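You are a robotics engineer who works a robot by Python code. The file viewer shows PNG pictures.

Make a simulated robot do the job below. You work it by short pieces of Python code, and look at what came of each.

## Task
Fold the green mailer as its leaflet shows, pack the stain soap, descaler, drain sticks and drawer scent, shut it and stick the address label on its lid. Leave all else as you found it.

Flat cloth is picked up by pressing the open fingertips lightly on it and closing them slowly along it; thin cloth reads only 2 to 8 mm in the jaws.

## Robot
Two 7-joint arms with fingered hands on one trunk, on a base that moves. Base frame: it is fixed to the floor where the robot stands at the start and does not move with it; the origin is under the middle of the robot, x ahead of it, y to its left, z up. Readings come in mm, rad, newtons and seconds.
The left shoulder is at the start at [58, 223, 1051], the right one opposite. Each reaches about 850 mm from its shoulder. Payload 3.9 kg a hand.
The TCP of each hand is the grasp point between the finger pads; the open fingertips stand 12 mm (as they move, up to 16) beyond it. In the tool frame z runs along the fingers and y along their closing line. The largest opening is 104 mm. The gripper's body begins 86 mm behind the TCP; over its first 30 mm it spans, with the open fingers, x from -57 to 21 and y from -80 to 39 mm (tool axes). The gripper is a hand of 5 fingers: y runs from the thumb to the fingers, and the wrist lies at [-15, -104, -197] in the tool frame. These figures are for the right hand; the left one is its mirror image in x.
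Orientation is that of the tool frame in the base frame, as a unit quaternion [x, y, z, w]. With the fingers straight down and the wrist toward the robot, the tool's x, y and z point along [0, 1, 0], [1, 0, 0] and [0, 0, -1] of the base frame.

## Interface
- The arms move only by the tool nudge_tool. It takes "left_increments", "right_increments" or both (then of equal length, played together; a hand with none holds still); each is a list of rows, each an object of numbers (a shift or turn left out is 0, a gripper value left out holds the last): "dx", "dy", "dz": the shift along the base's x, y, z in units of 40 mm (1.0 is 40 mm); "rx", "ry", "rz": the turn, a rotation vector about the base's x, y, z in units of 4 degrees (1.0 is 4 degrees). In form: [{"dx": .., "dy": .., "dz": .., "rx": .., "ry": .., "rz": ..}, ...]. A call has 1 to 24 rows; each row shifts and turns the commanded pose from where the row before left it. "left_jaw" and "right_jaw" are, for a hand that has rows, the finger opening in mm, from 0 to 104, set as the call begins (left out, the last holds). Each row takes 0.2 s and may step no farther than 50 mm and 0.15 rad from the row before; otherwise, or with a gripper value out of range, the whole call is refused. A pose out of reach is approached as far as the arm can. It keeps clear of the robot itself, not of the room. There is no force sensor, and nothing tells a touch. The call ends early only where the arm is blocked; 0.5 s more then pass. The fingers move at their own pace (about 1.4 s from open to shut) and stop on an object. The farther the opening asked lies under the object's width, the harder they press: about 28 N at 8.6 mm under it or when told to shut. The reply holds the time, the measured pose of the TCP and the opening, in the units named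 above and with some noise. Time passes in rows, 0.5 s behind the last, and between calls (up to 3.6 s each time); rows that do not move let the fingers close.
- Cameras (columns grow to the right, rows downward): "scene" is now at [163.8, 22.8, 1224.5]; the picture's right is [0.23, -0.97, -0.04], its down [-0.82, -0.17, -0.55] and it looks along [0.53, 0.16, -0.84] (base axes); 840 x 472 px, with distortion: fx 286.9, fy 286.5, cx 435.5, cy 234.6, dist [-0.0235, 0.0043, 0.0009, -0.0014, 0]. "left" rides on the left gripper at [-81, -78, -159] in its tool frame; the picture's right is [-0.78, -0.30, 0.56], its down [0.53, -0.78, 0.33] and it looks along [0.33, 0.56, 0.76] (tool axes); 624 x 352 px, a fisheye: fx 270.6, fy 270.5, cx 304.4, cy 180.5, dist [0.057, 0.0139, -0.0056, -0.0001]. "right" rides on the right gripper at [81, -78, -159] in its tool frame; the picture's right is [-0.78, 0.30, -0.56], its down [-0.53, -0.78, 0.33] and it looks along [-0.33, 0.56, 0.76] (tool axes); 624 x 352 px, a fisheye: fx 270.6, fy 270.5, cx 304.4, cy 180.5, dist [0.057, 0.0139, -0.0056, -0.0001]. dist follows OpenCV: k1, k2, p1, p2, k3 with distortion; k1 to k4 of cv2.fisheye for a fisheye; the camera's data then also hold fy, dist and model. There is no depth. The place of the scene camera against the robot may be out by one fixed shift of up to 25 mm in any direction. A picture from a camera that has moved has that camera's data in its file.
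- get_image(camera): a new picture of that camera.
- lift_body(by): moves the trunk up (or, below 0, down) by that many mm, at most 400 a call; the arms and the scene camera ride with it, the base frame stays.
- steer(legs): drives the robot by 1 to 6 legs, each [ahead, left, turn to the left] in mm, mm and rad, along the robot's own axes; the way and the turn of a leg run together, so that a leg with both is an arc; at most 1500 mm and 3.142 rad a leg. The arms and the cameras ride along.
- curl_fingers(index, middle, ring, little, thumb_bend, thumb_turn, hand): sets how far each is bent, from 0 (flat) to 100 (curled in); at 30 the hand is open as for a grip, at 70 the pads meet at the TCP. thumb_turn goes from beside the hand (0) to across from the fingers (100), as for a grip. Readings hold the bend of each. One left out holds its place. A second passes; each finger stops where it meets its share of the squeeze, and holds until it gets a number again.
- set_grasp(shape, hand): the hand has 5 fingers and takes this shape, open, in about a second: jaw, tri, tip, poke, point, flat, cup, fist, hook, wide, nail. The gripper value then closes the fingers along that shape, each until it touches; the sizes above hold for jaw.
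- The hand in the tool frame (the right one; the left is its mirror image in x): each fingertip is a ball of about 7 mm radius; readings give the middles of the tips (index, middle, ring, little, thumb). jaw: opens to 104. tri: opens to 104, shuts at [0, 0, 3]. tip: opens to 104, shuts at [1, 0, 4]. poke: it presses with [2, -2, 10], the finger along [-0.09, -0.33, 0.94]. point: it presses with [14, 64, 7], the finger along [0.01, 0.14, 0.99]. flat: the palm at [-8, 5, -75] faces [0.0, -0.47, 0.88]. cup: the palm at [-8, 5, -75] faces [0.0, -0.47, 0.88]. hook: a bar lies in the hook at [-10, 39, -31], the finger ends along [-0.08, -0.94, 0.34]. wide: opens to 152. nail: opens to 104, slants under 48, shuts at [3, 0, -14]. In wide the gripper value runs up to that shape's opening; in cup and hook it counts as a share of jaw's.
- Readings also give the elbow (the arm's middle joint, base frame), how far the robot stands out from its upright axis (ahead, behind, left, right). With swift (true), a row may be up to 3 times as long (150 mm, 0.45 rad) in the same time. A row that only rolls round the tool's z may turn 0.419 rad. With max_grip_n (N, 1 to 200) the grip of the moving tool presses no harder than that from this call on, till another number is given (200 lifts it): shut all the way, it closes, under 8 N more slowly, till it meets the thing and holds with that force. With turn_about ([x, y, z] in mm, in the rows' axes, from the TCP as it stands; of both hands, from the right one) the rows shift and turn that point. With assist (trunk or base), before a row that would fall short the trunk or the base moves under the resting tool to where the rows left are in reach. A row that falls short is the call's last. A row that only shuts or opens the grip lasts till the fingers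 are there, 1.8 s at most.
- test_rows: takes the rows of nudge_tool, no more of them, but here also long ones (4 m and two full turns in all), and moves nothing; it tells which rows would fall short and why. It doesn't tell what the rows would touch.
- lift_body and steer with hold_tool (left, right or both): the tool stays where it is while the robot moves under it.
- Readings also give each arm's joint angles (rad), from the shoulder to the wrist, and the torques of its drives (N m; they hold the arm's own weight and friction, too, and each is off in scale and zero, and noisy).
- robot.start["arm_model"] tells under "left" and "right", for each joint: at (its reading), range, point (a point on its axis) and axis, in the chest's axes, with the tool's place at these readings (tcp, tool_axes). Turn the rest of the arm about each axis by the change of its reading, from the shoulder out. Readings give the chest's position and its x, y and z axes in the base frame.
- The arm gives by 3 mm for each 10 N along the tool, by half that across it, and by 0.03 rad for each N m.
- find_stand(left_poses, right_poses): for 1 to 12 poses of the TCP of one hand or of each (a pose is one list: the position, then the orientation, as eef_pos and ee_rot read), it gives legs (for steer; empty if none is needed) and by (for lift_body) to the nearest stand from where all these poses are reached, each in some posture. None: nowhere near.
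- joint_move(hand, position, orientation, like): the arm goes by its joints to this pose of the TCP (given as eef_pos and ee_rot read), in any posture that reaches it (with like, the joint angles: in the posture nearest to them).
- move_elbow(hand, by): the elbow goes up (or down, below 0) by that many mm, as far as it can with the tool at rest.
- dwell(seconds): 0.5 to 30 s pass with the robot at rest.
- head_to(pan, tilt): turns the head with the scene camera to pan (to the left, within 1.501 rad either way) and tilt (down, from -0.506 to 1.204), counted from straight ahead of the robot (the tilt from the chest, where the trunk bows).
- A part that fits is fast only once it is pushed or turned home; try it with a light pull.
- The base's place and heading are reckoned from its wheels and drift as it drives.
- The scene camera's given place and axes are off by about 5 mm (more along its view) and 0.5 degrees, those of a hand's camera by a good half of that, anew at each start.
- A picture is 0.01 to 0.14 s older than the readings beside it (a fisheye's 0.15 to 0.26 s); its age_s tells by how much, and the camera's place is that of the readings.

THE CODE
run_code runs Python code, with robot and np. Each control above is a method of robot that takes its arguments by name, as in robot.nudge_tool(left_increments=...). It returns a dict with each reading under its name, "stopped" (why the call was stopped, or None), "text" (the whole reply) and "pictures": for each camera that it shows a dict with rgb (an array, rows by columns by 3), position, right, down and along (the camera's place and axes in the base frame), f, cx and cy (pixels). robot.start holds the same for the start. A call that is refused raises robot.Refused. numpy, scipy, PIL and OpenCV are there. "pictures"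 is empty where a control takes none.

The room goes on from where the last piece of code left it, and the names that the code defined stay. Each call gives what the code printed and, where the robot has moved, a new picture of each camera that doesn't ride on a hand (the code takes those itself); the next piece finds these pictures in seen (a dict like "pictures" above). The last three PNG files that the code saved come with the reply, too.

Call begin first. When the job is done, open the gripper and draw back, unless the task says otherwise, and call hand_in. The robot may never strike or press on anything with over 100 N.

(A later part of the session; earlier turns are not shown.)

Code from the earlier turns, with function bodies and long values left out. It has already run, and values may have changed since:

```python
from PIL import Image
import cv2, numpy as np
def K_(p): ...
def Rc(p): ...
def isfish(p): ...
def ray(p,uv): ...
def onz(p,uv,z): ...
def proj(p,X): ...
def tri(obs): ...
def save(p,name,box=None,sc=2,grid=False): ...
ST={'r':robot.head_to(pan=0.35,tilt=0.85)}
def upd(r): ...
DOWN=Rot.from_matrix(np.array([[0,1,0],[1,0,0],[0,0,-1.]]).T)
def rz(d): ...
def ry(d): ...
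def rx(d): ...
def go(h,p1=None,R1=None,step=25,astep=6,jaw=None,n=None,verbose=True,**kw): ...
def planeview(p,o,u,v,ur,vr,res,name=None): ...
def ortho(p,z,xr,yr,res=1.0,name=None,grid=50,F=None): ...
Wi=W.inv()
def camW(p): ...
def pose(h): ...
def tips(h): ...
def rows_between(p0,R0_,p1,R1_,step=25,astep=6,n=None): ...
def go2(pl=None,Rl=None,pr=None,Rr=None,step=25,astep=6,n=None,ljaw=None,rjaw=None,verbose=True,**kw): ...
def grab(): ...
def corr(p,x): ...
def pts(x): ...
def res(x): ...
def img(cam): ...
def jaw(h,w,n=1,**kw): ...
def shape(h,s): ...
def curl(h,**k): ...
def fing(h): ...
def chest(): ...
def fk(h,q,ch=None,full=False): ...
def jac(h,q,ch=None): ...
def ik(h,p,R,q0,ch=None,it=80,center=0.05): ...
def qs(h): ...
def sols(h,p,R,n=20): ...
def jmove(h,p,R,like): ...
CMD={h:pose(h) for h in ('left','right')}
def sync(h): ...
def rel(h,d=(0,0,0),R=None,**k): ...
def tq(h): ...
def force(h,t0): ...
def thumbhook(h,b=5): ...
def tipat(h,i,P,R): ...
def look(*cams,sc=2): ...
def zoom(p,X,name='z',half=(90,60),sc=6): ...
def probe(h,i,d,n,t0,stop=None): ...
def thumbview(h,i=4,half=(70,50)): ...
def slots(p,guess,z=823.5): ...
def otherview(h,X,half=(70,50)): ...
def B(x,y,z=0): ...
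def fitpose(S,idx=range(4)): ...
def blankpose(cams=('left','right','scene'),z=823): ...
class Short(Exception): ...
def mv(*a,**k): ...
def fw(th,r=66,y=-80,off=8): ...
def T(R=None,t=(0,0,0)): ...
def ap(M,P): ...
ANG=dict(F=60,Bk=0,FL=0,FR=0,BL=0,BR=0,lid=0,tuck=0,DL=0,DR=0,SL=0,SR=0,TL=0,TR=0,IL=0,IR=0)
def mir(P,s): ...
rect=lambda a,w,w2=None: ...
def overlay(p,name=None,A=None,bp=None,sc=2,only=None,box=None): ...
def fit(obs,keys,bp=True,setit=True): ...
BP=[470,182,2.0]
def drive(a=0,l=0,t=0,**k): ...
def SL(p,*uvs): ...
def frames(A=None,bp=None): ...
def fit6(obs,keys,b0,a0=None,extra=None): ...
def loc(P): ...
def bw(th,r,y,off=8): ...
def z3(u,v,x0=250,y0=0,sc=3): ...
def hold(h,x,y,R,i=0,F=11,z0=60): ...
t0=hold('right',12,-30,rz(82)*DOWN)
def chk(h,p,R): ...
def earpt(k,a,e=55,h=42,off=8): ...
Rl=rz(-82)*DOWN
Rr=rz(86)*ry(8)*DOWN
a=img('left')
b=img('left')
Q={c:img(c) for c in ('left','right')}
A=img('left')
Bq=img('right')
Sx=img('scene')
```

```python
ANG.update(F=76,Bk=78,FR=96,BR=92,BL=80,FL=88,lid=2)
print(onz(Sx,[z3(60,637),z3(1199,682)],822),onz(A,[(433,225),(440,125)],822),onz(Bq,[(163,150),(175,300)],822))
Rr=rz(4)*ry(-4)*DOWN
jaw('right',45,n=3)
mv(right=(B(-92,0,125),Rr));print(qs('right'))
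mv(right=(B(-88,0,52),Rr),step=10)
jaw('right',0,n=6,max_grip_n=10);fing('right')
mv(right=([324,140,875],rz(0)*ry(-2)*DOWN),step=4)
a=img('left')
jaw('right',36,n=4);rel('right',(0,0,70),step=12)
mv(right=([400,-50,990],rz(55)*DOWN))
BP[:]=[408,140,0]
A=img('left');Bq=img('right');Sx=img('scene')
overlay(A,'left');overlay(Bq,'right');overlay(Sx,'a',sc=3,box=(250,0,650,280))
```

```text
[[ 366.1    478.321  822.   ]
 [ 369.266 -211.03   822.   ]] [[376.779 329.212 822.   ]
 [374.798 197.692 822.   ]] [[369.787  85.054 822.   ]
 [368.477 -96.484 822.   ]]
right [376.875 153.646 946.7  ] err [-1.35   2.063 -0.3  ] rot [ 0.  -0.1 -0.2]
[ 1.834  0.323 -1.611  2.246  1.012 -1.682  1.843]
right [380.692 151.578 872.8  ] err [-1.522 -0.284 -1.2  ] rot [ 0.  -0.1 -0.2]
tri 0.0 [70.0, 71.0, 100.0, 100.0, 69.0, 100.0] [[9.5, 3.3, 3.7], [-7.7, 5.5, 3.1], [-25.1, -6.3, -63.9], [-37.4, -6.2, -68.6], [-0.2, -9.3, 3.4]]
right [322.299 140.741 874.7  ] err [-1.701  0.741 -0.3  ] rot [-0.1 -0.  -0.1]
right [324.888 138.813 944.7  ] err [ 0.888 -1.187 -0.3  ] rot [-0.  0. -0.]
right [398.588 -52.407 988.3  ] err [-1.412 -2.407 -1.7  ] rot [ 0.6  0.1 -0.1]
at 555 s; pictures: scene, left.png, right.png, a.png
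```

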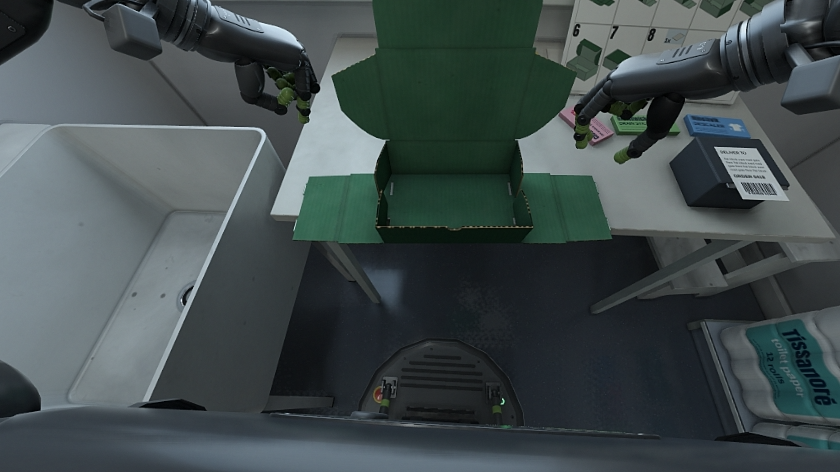

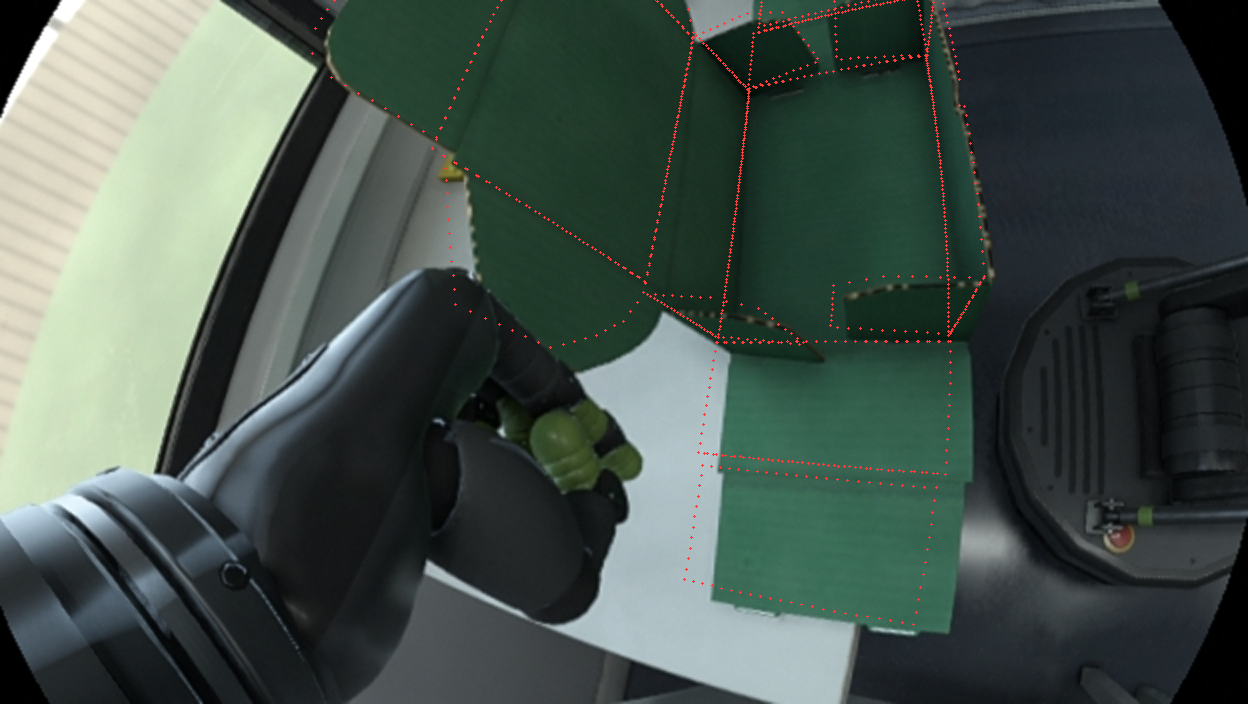

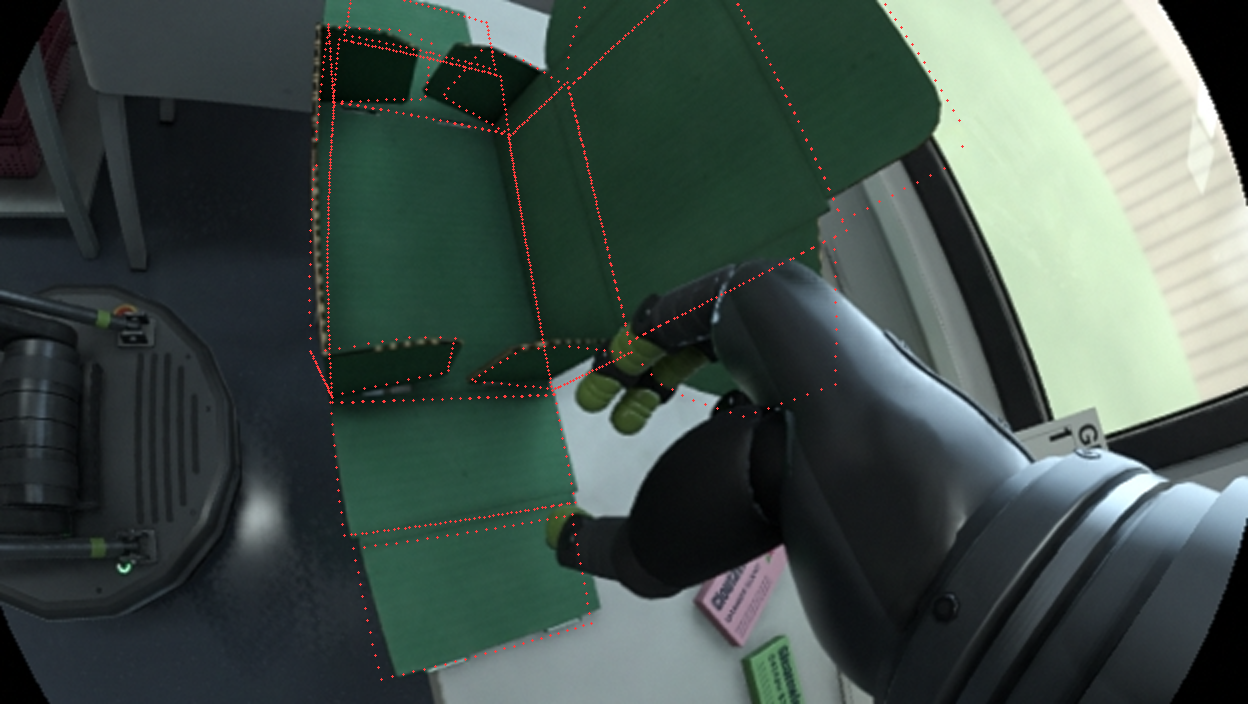

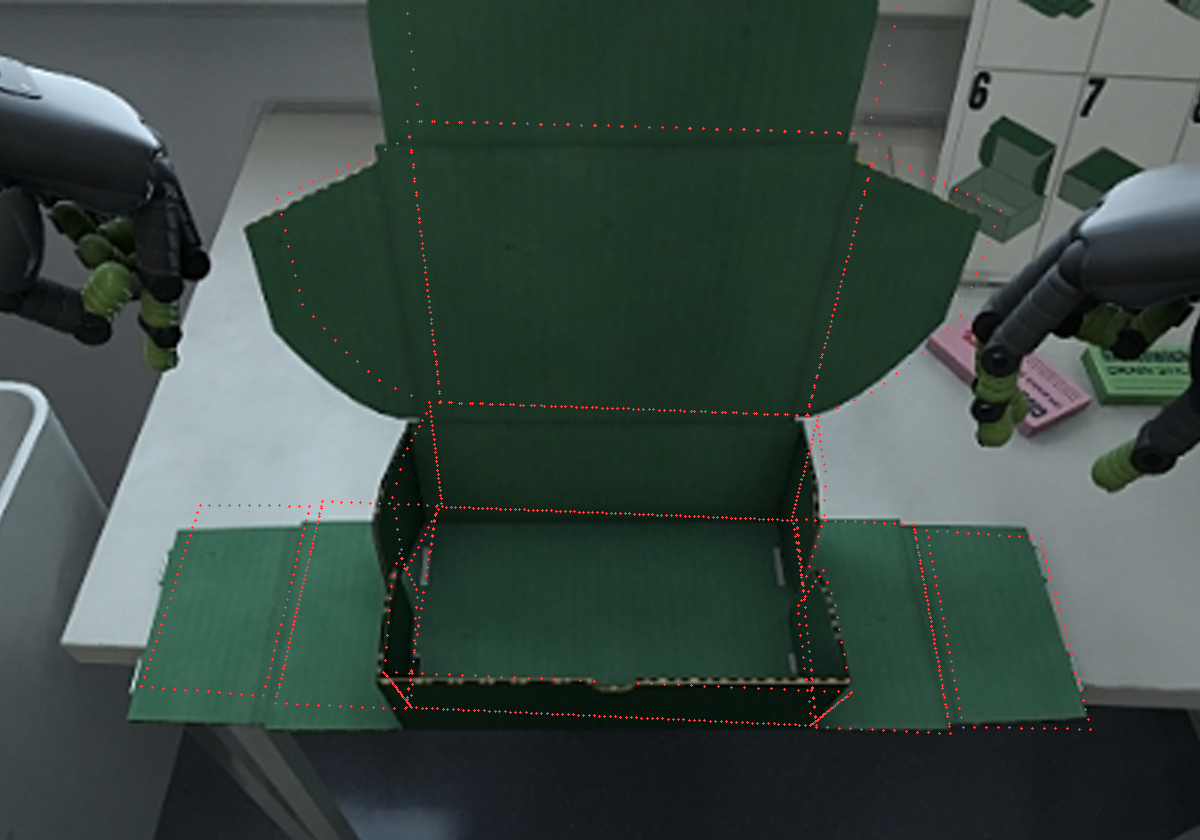

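```python
fit([(A,(356,299.5),'IL',(75,-70.5)),(A,(474,316),'IL',(75,70.5)),(Bq,(198,337.5),'IR',(75,-70.5)),(Bq,(299.5,304),'IR',(75,70.5)),(Sx,z3(128,720),'IL',(75,70.5)),(Sx,z3(178,530),'IL',(75,-70.5)),(Sx,z3(1026,528),'IR',(75,70.5)),(Sx,z3(1085,716),'IR',(75,-70.5)),
(A,(330,155.5),'lid',(0,110)),(Sx,z3(377,144),'lid',(150,110)),(Sx,z3(857,143),'lid',(150,-110)),(Bq,(414.5,100.5),'lid',(150,-110)),(A,(496,140),'F',(77,-117)),(Bq,(163,178),'F',(77,117)),(Sx,z3(850,679),'F',(77,117))],['F','Bk','lid'])
shape('left','tri');jaw('left',76,n=4);fing('left')
def hold3(h,x,y,R,F=11):
    mv(**{h:(B(x,y,135),R)},v=False);mv(**{h:(B(x,y,17),R)},step=14,v=False);t=tq(h)
    for k in range(9):
        rel(h,(0,0,-2.5),v=False);f=force(h,t)
        if f[2]>F: break
    print(h,'holds',loc(tips(h))[[0,1,4]].round(0).tolist(),f.round(1));return t
tl=hold3('left',10,40,rz(BP[2]-78)*DOWN)
def thumbhook(h):
    shape(h,'nail');jaw(h,46,n=4)
    for k in range(3): curl(h,index=0,middle=0,ring=0,little=0)
    fing(h)
mv(right=([370,-120,960],rz(BP[2]+85)*ry(-15)*DOWN));thumbhook('right')
Rr=rz(BP[2]+88)*ry(-17)*DOWN
print(B(-64,-268,0),B(-70,-281,0))
chk('right',*tipat('right',4,B(-64,-305,-14),Rr))
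```

```text
{'F': 81.7, 'Bk': 76.3, 'lid': 8.3} [401.7 145.5   3.1] res 7.7
tri 77.4 [41.0, 41.0, 95.0, 96.0, 40.0, 99.0] [[-8.5, 45.6, 3.9], [8.6, 45.4, 3.3], [25.7, -5.8, -55.5], [36.3, -8.0, -62.2], [0.2, -46.1, 2.9]]
left holds [[8.0, -7.0, 8.0], [24.0, -3.0, 8.0], [-2.0, 85.0, 9.0]] [-0.2  0.5 13.9]
right [ 368.939 -121.713  959.3  ] err [-1.061 -1.713 -0.7  ] rot [ 0.4 -0.1 -0.1]
fingers 88.8 [23.0, 68.0, 73.0, 76.0, 40.0, 100.0] [[10.4, 72.7, -13.1], [-9.3, 22.0, -9.6], [-27.2, 13.1, -18.4], [-40.5, 6.8, -29.7], [0.3, -31.7, -14.3]]
[ 352.44  -125.564  822.   ] [ 347.16  -138.872  822.   ]
ik [ 0.59  1.27 -0.76  1.78  2.22 -1.15 -1.48] e 0.0 m 0.65 elbow [  93. -388. 1021.] wrist [ 372. -285.  962.]
at 576 s; pictures: scene
```

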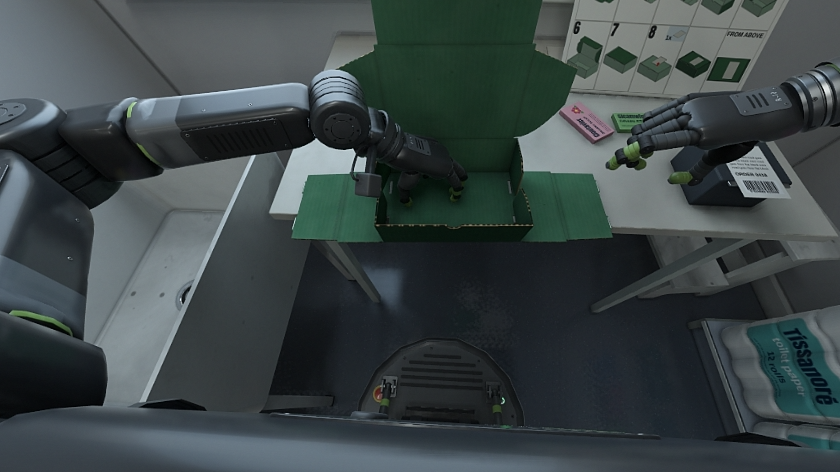

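```python
upd(robot.dwell(seconds=2));fing('right')
if max(ST['r']['right_bend'][:4])>12:
    curl('right',index=1,middle=1,ring=1,little=1);upd(robot.dwell(seconds=1.5));fing('right')
assert max(ST['r']['right_bend'][:4])<15
mv(right=tipat('right',4,B(-65,-305,70),Rr));mv(right=tipat('right',4,B(-65,-305,-13),Rr),step=12);t0=tq('right')
mv(right=tipat('right',4,B(-65,-270,-13),Rr),step=6);print(loc(tips('right')).round(0),force('right',t0))
a=img('right')
mv(right=[tipat('right',4,B(-65,-269,5),Rr),tipat('right',4,B(-62,-267,18),Rr)],step=5)
save(a,'a');look('right')
```

```text
fingers 98.6 [14.0, 32.0, 42.0, 52.0, 40.0, 100.0] [[11.2, 82.7, -16.7], [-9.9, 59.0, -4.6], [-28.9, 46.9, -10.3], [-42.8, 35.0, -22.4], [0.3, -31.7, -14.3]]
fingers 107.0 [6.0, 14.0, 18.0, 27.0, 40.0, 100.0] [[11.2, 90.8, -20.5], [-10.4, 86.0, -7.7], [-29.8, 75.6, -12.1], [-49.3, 60.4, -27.5], [0.3, -31.7, -14.3]]
Traceback (most recent call last):
  File "code78", line 5, in <module>
    assert max(ST['r']['right_bend'][:4])<15
           ^^^^^^^^^^^^^^^^^^^^^^^^^^^^^^^^^
AssertionError
at 580 s; pictures: scene
```

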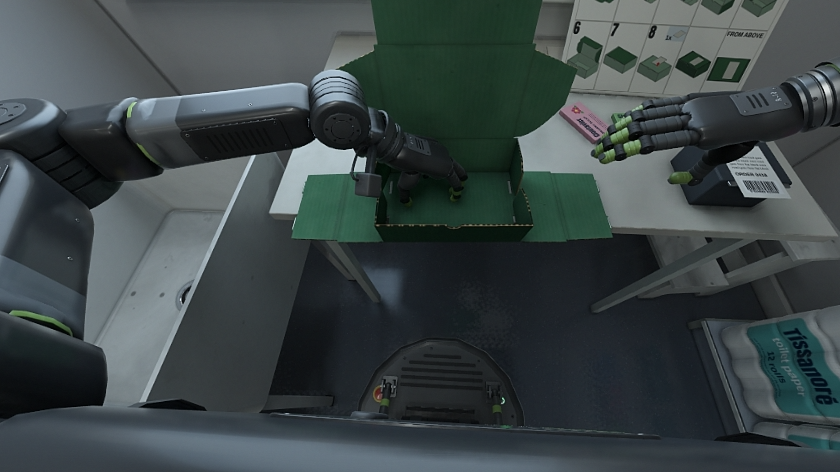

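```python
def waitflat(h,lim=6):
    for k in range(8):
        if max(ST['r'][h+'_bend'][:4])<lim: break
        upd(robot.dwell(seconds=1.5))
    fing(h);assert max(ST['r'][h+'_bend'][:4])<15
waitflat('right')
mv(right=tipat('right',4,B(-65,-305,70),Rr));mv(right=tipat('right',4,B(-65,-305,-13),Rr),step=12);t0=tq('right')
mv(right=tipat('right',4,B(-65,-270,-13),Rr),step=6);print(loc(tips('right')).round(0),force('right',t0))
a=img('right')
mv(right=[tipat('right',4,B(-65,-269,5),Rr),tipat('right',4,B(-62,-267,18),Rr)],step=5)
save(a,'a');look('right')
```

```text
fingers 107.0 [6.0, 3.0, 4.0, 0.0, 40.0, 100.0] [[11.2, 90.8, -20.5], [-10.6, 102.9, -17.1], [-32.0, 93.6, -21.2], [-52.5, 75.1, -34.8], [0.3, -31.7, -14.3]]
right [ 351.484 -129.279  887.2  ] err [-1.598 -1.211 -0.393] rot [0.1 0.1 0.3]
right [ 351.015 -128.25   804.1  ] err [-2.067 -0.182 -0.493] rot [-0.1  0.1  0.2]
right [348.92  -92.449 804.3  ] err [-2.248  0.671 -0.293] rot [-0.1  0.1  0.2]
[[ -74. -154.   28.]
 [ -52. -142.   29.]
 [ -31. -152.   30.]
 [ -10. -175.   37.]
 [ -67. -269.  -13.]] [-0.531 -0.829  0.632]
right [353.822 -90.759 833.1  ] err [-0.177 -0.798 -2.493] rot [0.1 0.1 0.2]
at 599 s; pictures: scene, a.png, right.png
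```

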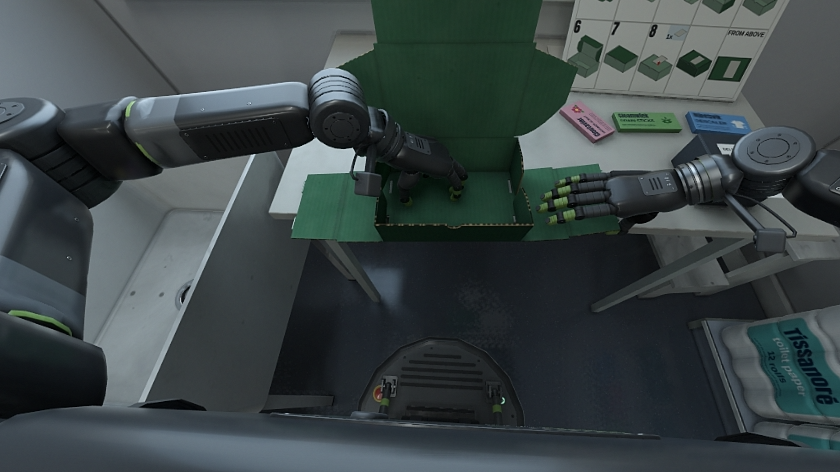

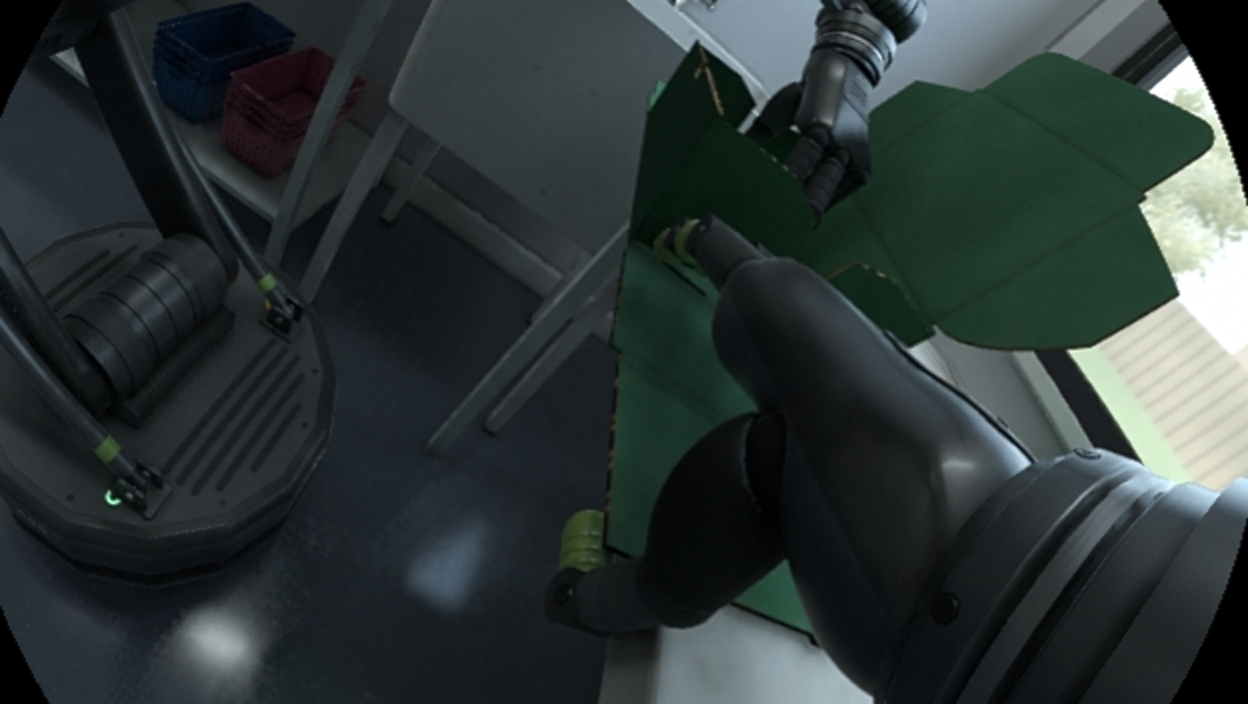

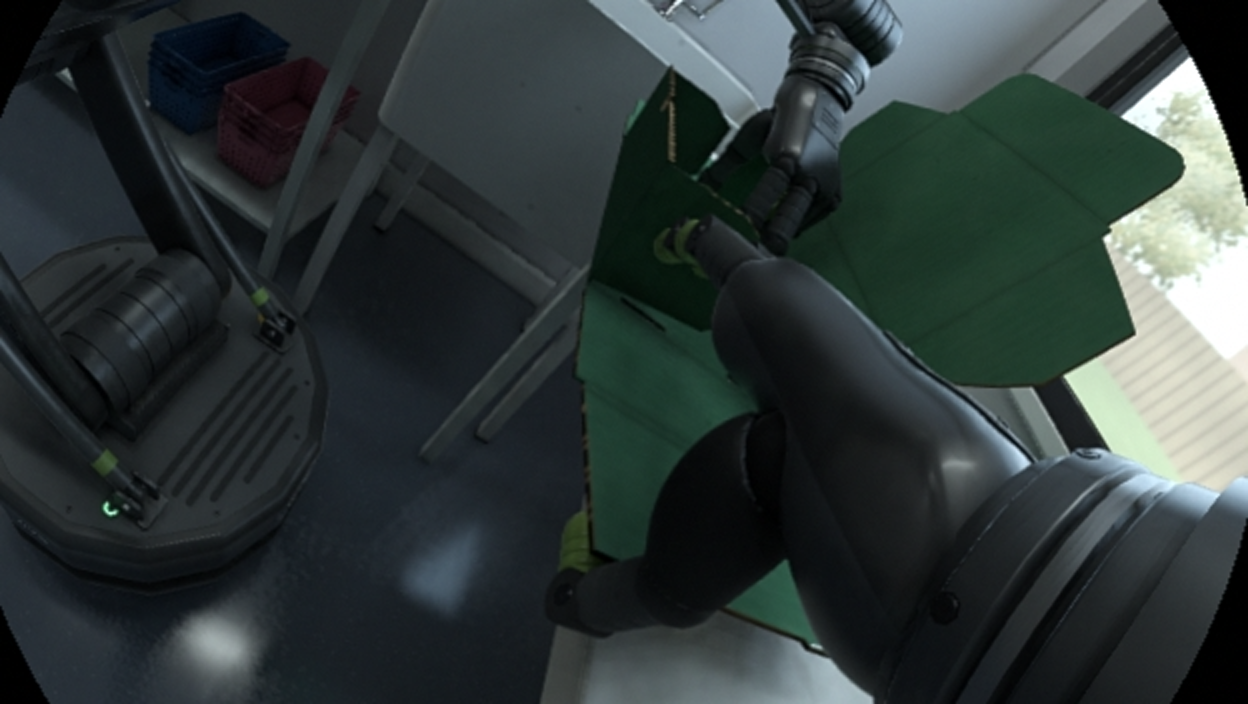

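```python
def sd(s,sv,z,x=0): return B(x,s*(120.5-sv),z)      # s=+1 left, -1 right; sv inward from the side crease
def sarc(s,th,r,x,off=8):
    t=np.radians(th);return sd(s,-r*np.cos(t)-off*np.sin(t),1+r*np.sin(t)-off*np.cos(t),x)
def RS(s,pit,dy=0): return rz(BP[2]-s*(88+dy))*ry(pit)*DOWN
mv(right=[tipat('right',4,sarc(-1,th,147,x),RS(-1,p)) for th,x,p in ((16,-50,-18),(25,-40,-19),(35,-32,-20),(48,-28,-22),(60,-25,-24))],step=7);print(force('right',t0),force('left',tl))
a=img('scene')
mv(right=[tipat('right',4,sarc(-1,th,146,-25),RS(-1,p)) for th,p in ((72,-27),(84,-30),(96,-32))],step=7);print(force('right',t0),force('left',tl))
P={c:img(c) for c in ('left','right','scene')}
overlay(P['left'],'left',dict(SR=85,TR=12,IR=12));overlay(P['right'],'right',dict(SR=85,TR=12,IR=12))
```

```text
right [385.533 -23.078 945.9  ] err [-1.792 -1.393 -0.236] rot [-0.1  0.3 -0.1]
[-2.046 -4.026 -0.667] [-0.609 -1.159 14.919]
right [381.527  64.149 973.5  ] err [-1.007 -1.454 -0.208] rot [0.  0.1 0.2]
[-2.275 -5.017 -0.692] [-0.398 -2.095 13.719]
at 607 s; pictures: scene, left.png, right.png
```

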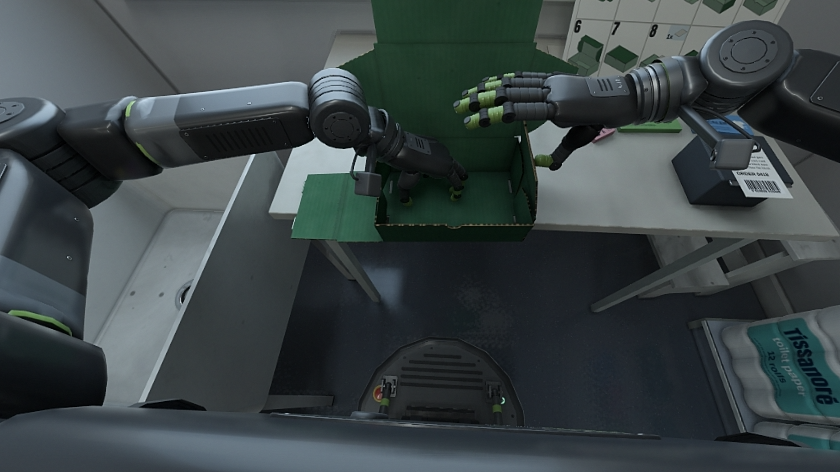

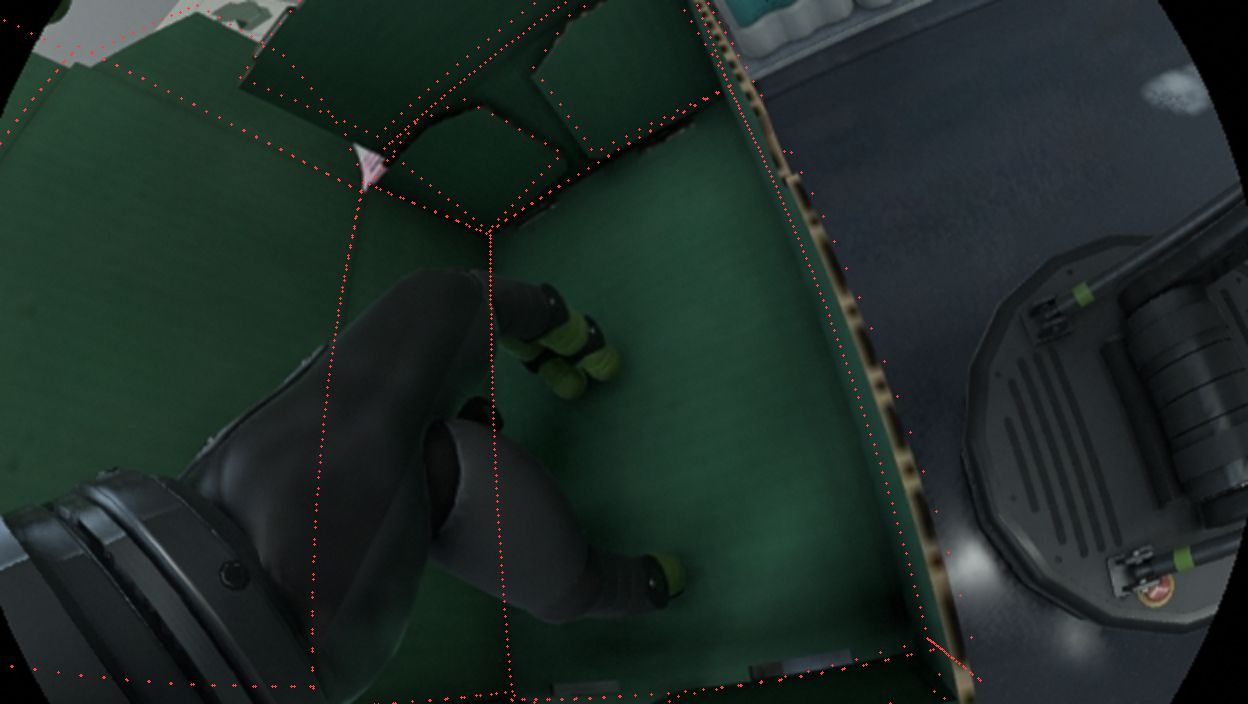

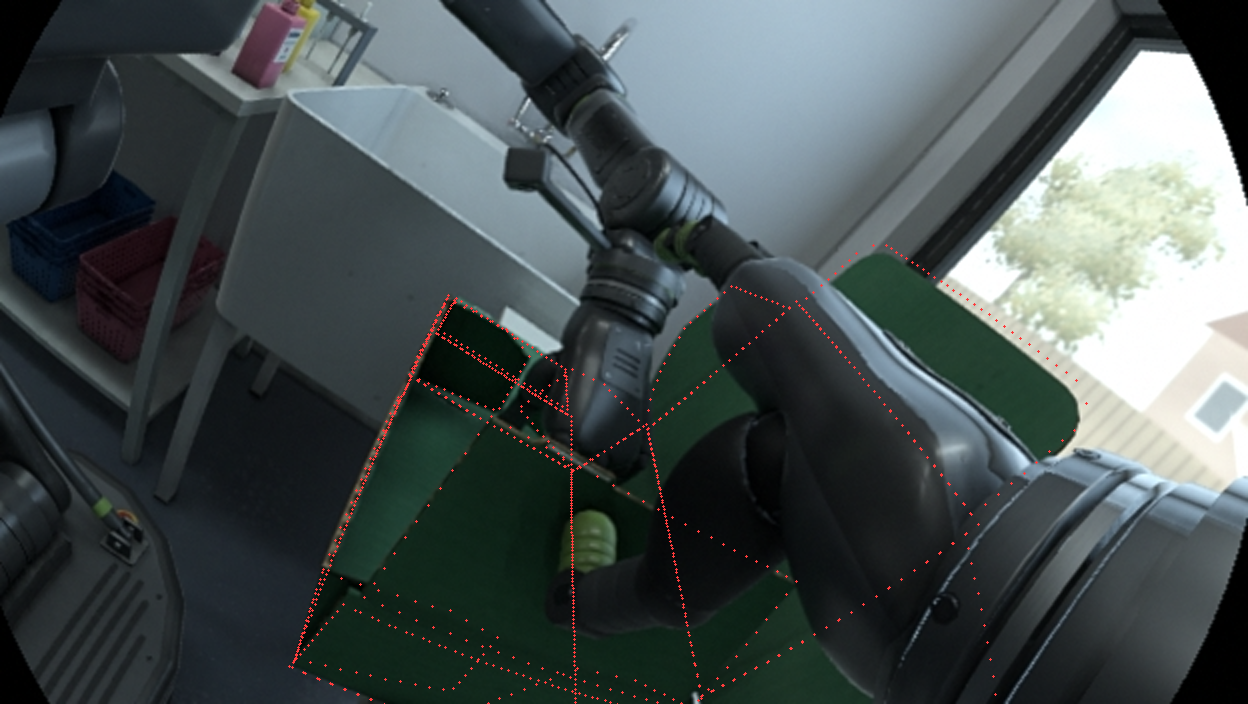

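```python
mv(right=[tipat('right',4,sd(-1,sv,z,-22),RS(-1,p)) for sv,z,p in ((22,143,-30),(40,133,-27),(56,119,-24))],step=6);print(force('right',t0),force('left',tl))
P={c:img(c) for c in ('left','right','scene')}
mv(right=[tipat('right',4,sd(-1,sv,z,-22),RS(-1,p)) for sv,z,p in ((35,140,-27),(0,152,-30),(-50,152,-30),(-110,140,-30))],step=12)
Q={c:img(c) for c in ('left','right','scene')}
overlay(P['left'],'a',dict(SR=90,TR=35,IR=30));overlay(Q['left'],'left',dict(SR=50,TR=5,IR=5));overlay(Q['right'],'right',dict(SR=50,TR=5,IR=5))
```

```text
right [383.795 113.905 940.6  ] err [ 0.935 -0.798 -0.23 ] rot [-0.3  0.3  0.1]
[-3.024 -5.953  0.587] [-0.92  -1.209 15.046]
right [391.776 -51.782 964.3  ] err [-0.166 -0.561 -1.166] rot [ 0.2  0.  -0. ]
at 614 s; pictures: scene, a.png, left.png, right.png
```

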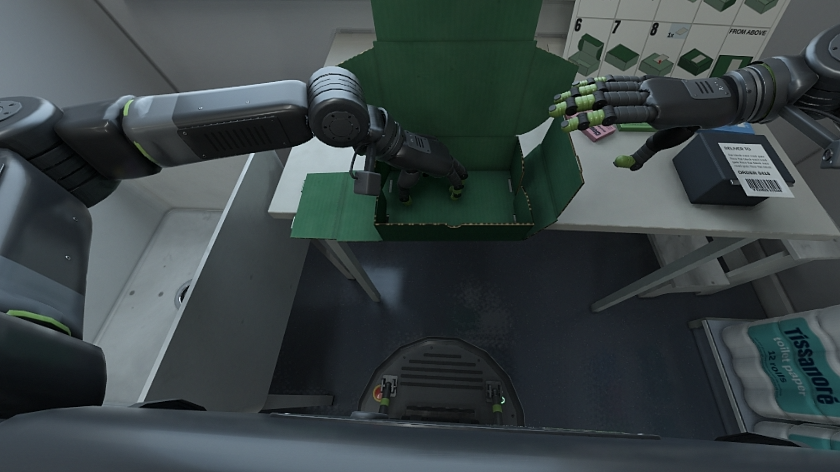

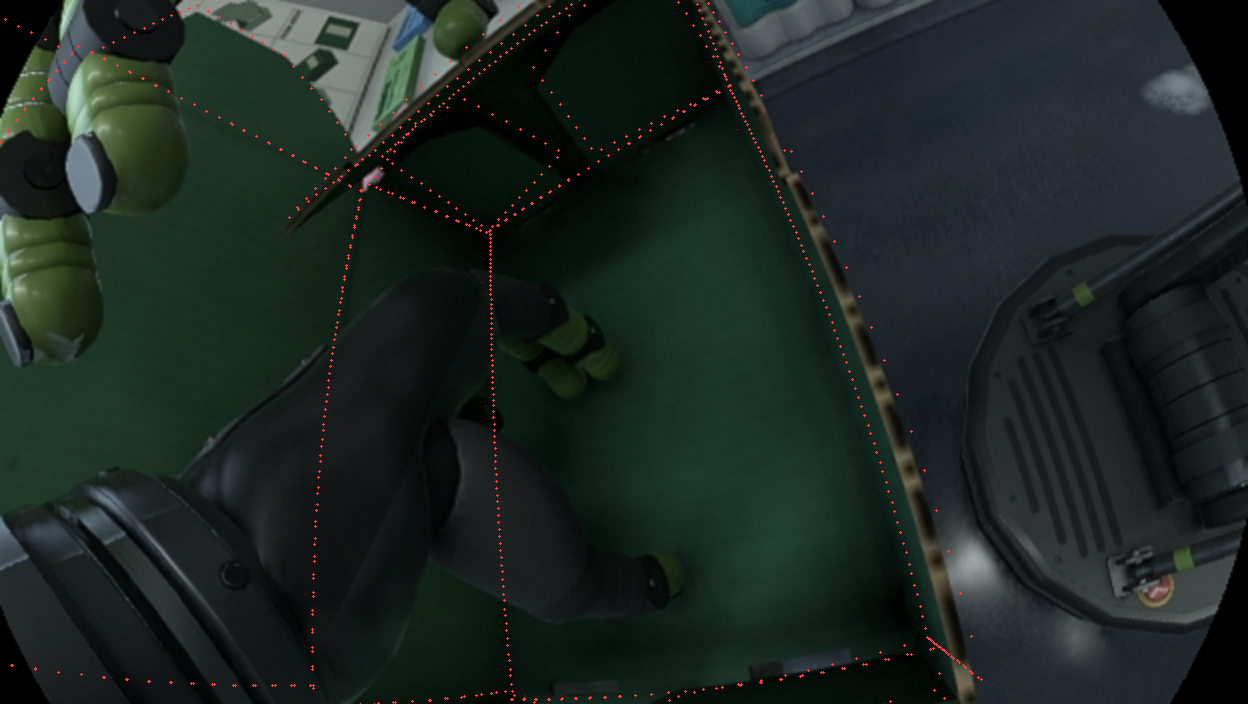

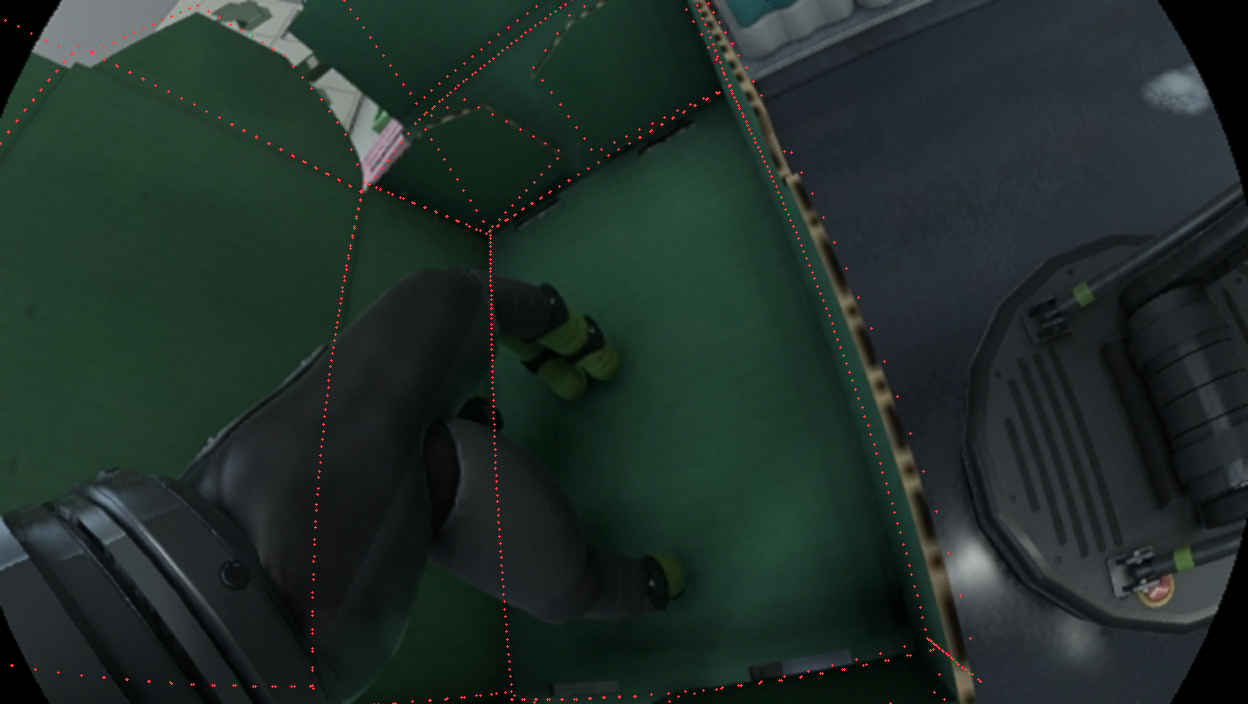

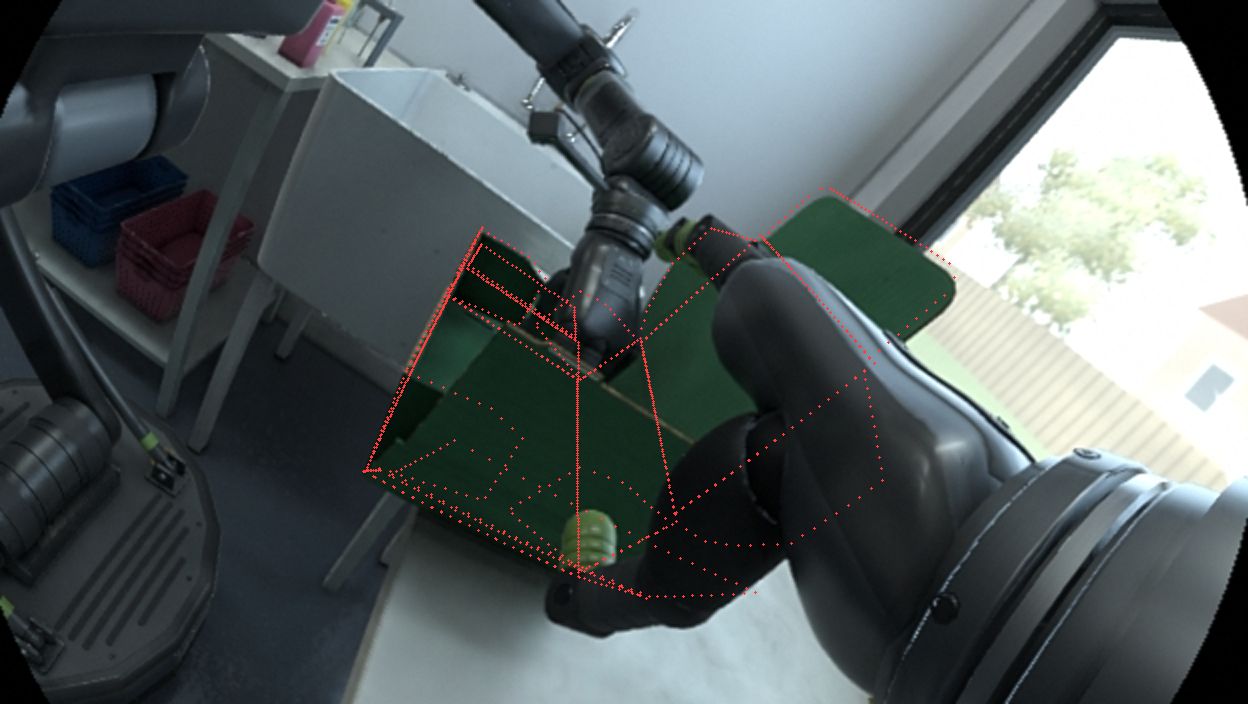

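```python
ANG.update(SR=52,TR=25,IR=15)
mv(left=[(CMD['left'][0]+[0,0,130],None),([380,370,980],RS(1,-15))],right=[(CMD['right'][0]+[0,0,60],None),([400,-40,1030],rz(BP[2]+72)*DOWN)],step=15)
jaw('right',60,max_grip_n=200);shape('right','tri');shape('right','tri');jaw('right',76,n=4);fing('right')
thumbhook('left');waitflat('left')
Sx=img('scene');overlay(Sx,'a',sc=3,box=(250,0,650,280))
Rr=rz(BP[2]+72)*DOWN
mv(right=(B(10,-30,200),Rr))
t0=hold3('right',10,-35,Rr)
print(B(-70,281,0));Rl=RS(1,-15)
p,R=tipat('left',4,B(-58,300,-11),Rl);chk('left',p,R);print('cam',p+R.apply([-87,-89,-174]))
overlay(img('right'),'right')
```

```text
left [376.757 369.774 979.   ] err [-3.243 -0.226 -1.   ] rot [0.2 0.2 0.3]
right [ 398.706  -41.242 1030.3  ] err [-1.294 -1.242  0.3  ] rot [-0.1  0.   0.2]
tri 75.3 [41.0, 41.0, 95.0, 96.0, 42.0, 99.0] [[8.1, 45.5, 4.4], [-8.9, 44.5, 3.6], [-24.7, -7.3, -55.0], [-36.7, -7.6, -61.8], [0.3, -45.7, 2.9]]
fingers 115.1 [0.0, 13.0, 16.0, 21.0, 39.0, 100.0] [[-11.9, 98.7, -27.2], [11.7, 89.2, -9.7], [31.5, 78.3, -13.3], [50.0, 63.8, -29.4], [-1.9, -30.6, -13.4]]
fingers 112.3 [0.0, 0.0, 0.0, 1.0, 39.0, 100.0] [[-12.0, 95.9, -25.2], [10.8, 106.2, -20.1], [32.3, 98.4, -24.2], [53.3, 76.9, -36.1], [-1.9, -30.6, -13.4]]
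right [ 413.815  115.386 1021.1  ] err [ 0.501 -0.741 -0.9  ] rot [-0.1  0.   0.2]
right holds [[16.0, 11.0, 8.0], [32.0, 5.0, 10.0], [-5.0, -78.0, 9.0]] [-0.7 -2.9 13.4]
[316.426 422.287 822.   ]
ik [ 0.58  1.4  -0.85  1.95  2.22 -0.93 -1.4 ] e 0.0 m 0.56 elbow [  73.  690. 1054.] wrist [334. 562. 969.]
cam [233.842 531.881 951.013]
at 638 s; pictures: scene, a.png, right.png
```

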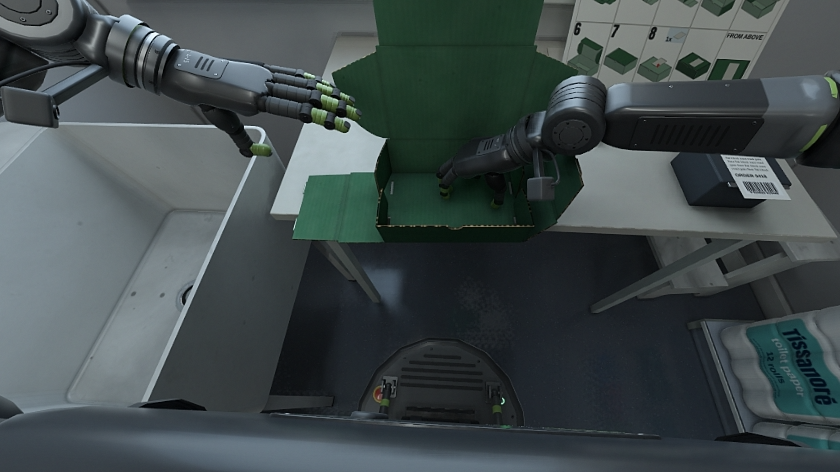

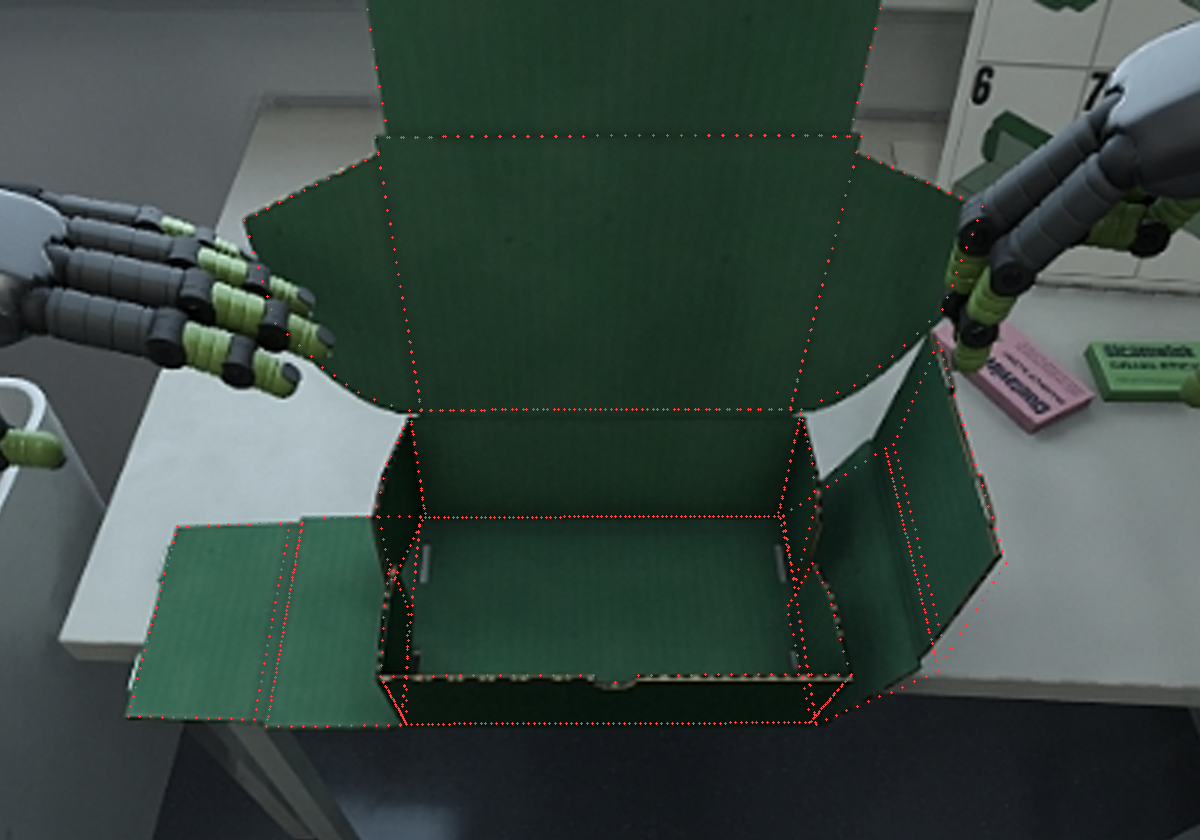

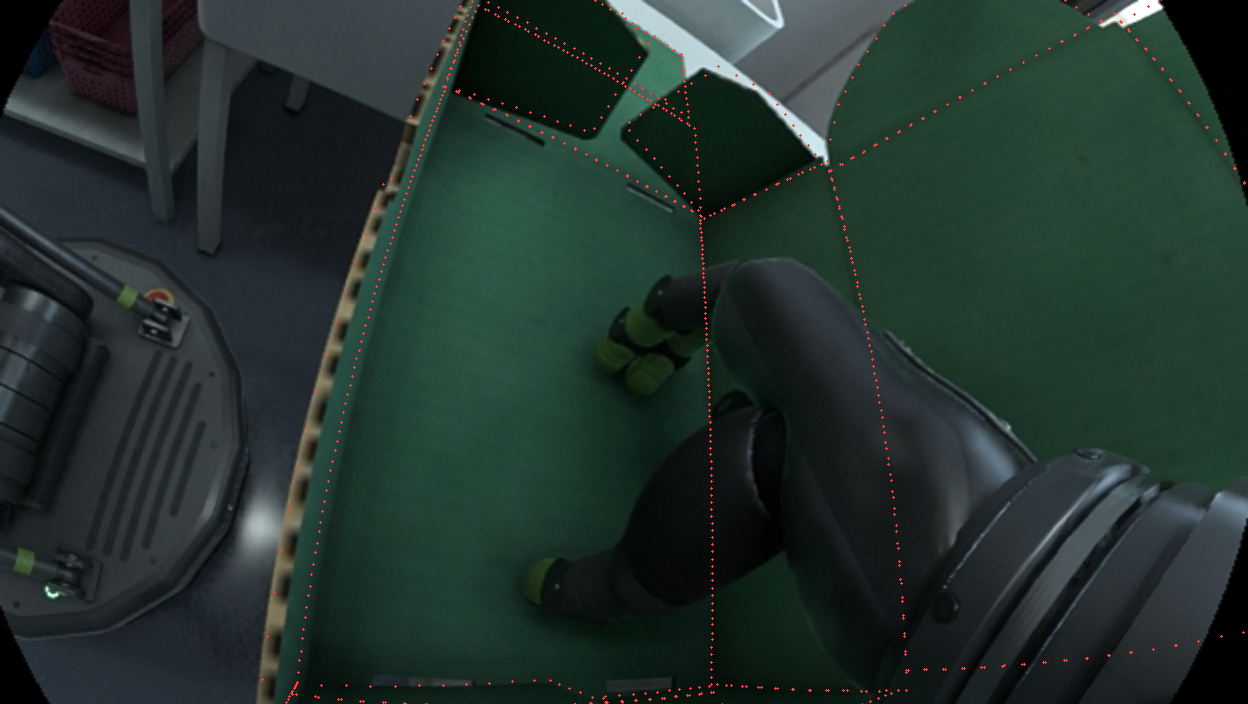

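```python
Rl=RS(1,-15)
mv(left=tipat('left',4,B(-55,301,80),Rl));mv(left=tipat('left',4,B(-55,301,-11),Rl),step=10);tl=tq('left');print(Wi.apply(ST['r']['left_elbow']))
mv(left=tipat('left',4,B(-55,270,-12),Rl),step=6);print(loc(tips('left')).round(0),force('left',tl))
mv(left=[tipat('left',4,B(-55,269,5),Rl),tipat('left',4,B(-54,267,18),Rl)],step=5)
a=img('left');save(a,'a')
```

```text
left [332.125 409.735 896.1  ] err [-3.034 -0.619 -0.876] rot [0.  0.  0.4]
left [332.241 411.186 804.8  ] err [-2.918  0.832 -1.176] rot [0.  0.2 0.3]
[  79.393  689.778 1080.4  ]
left [333.173 379.13  804.4  ] err [-3.681 -0.271 -0.576] rot [0.  0.1 0.2]
[[-64. 150.  32.]
 [-41. 140.  29.]
 [-19. 151.  30.]
 [  0. 174.  37.]
 [-59. 270. -13.]] [-0.345  0.913 -0.772]
left [335.095 376.276 833.7  ] err [-2.921 -0.184 -1.276] rot [0.  0.  0.4]
at 646 s; pictures: scene, a.png
```

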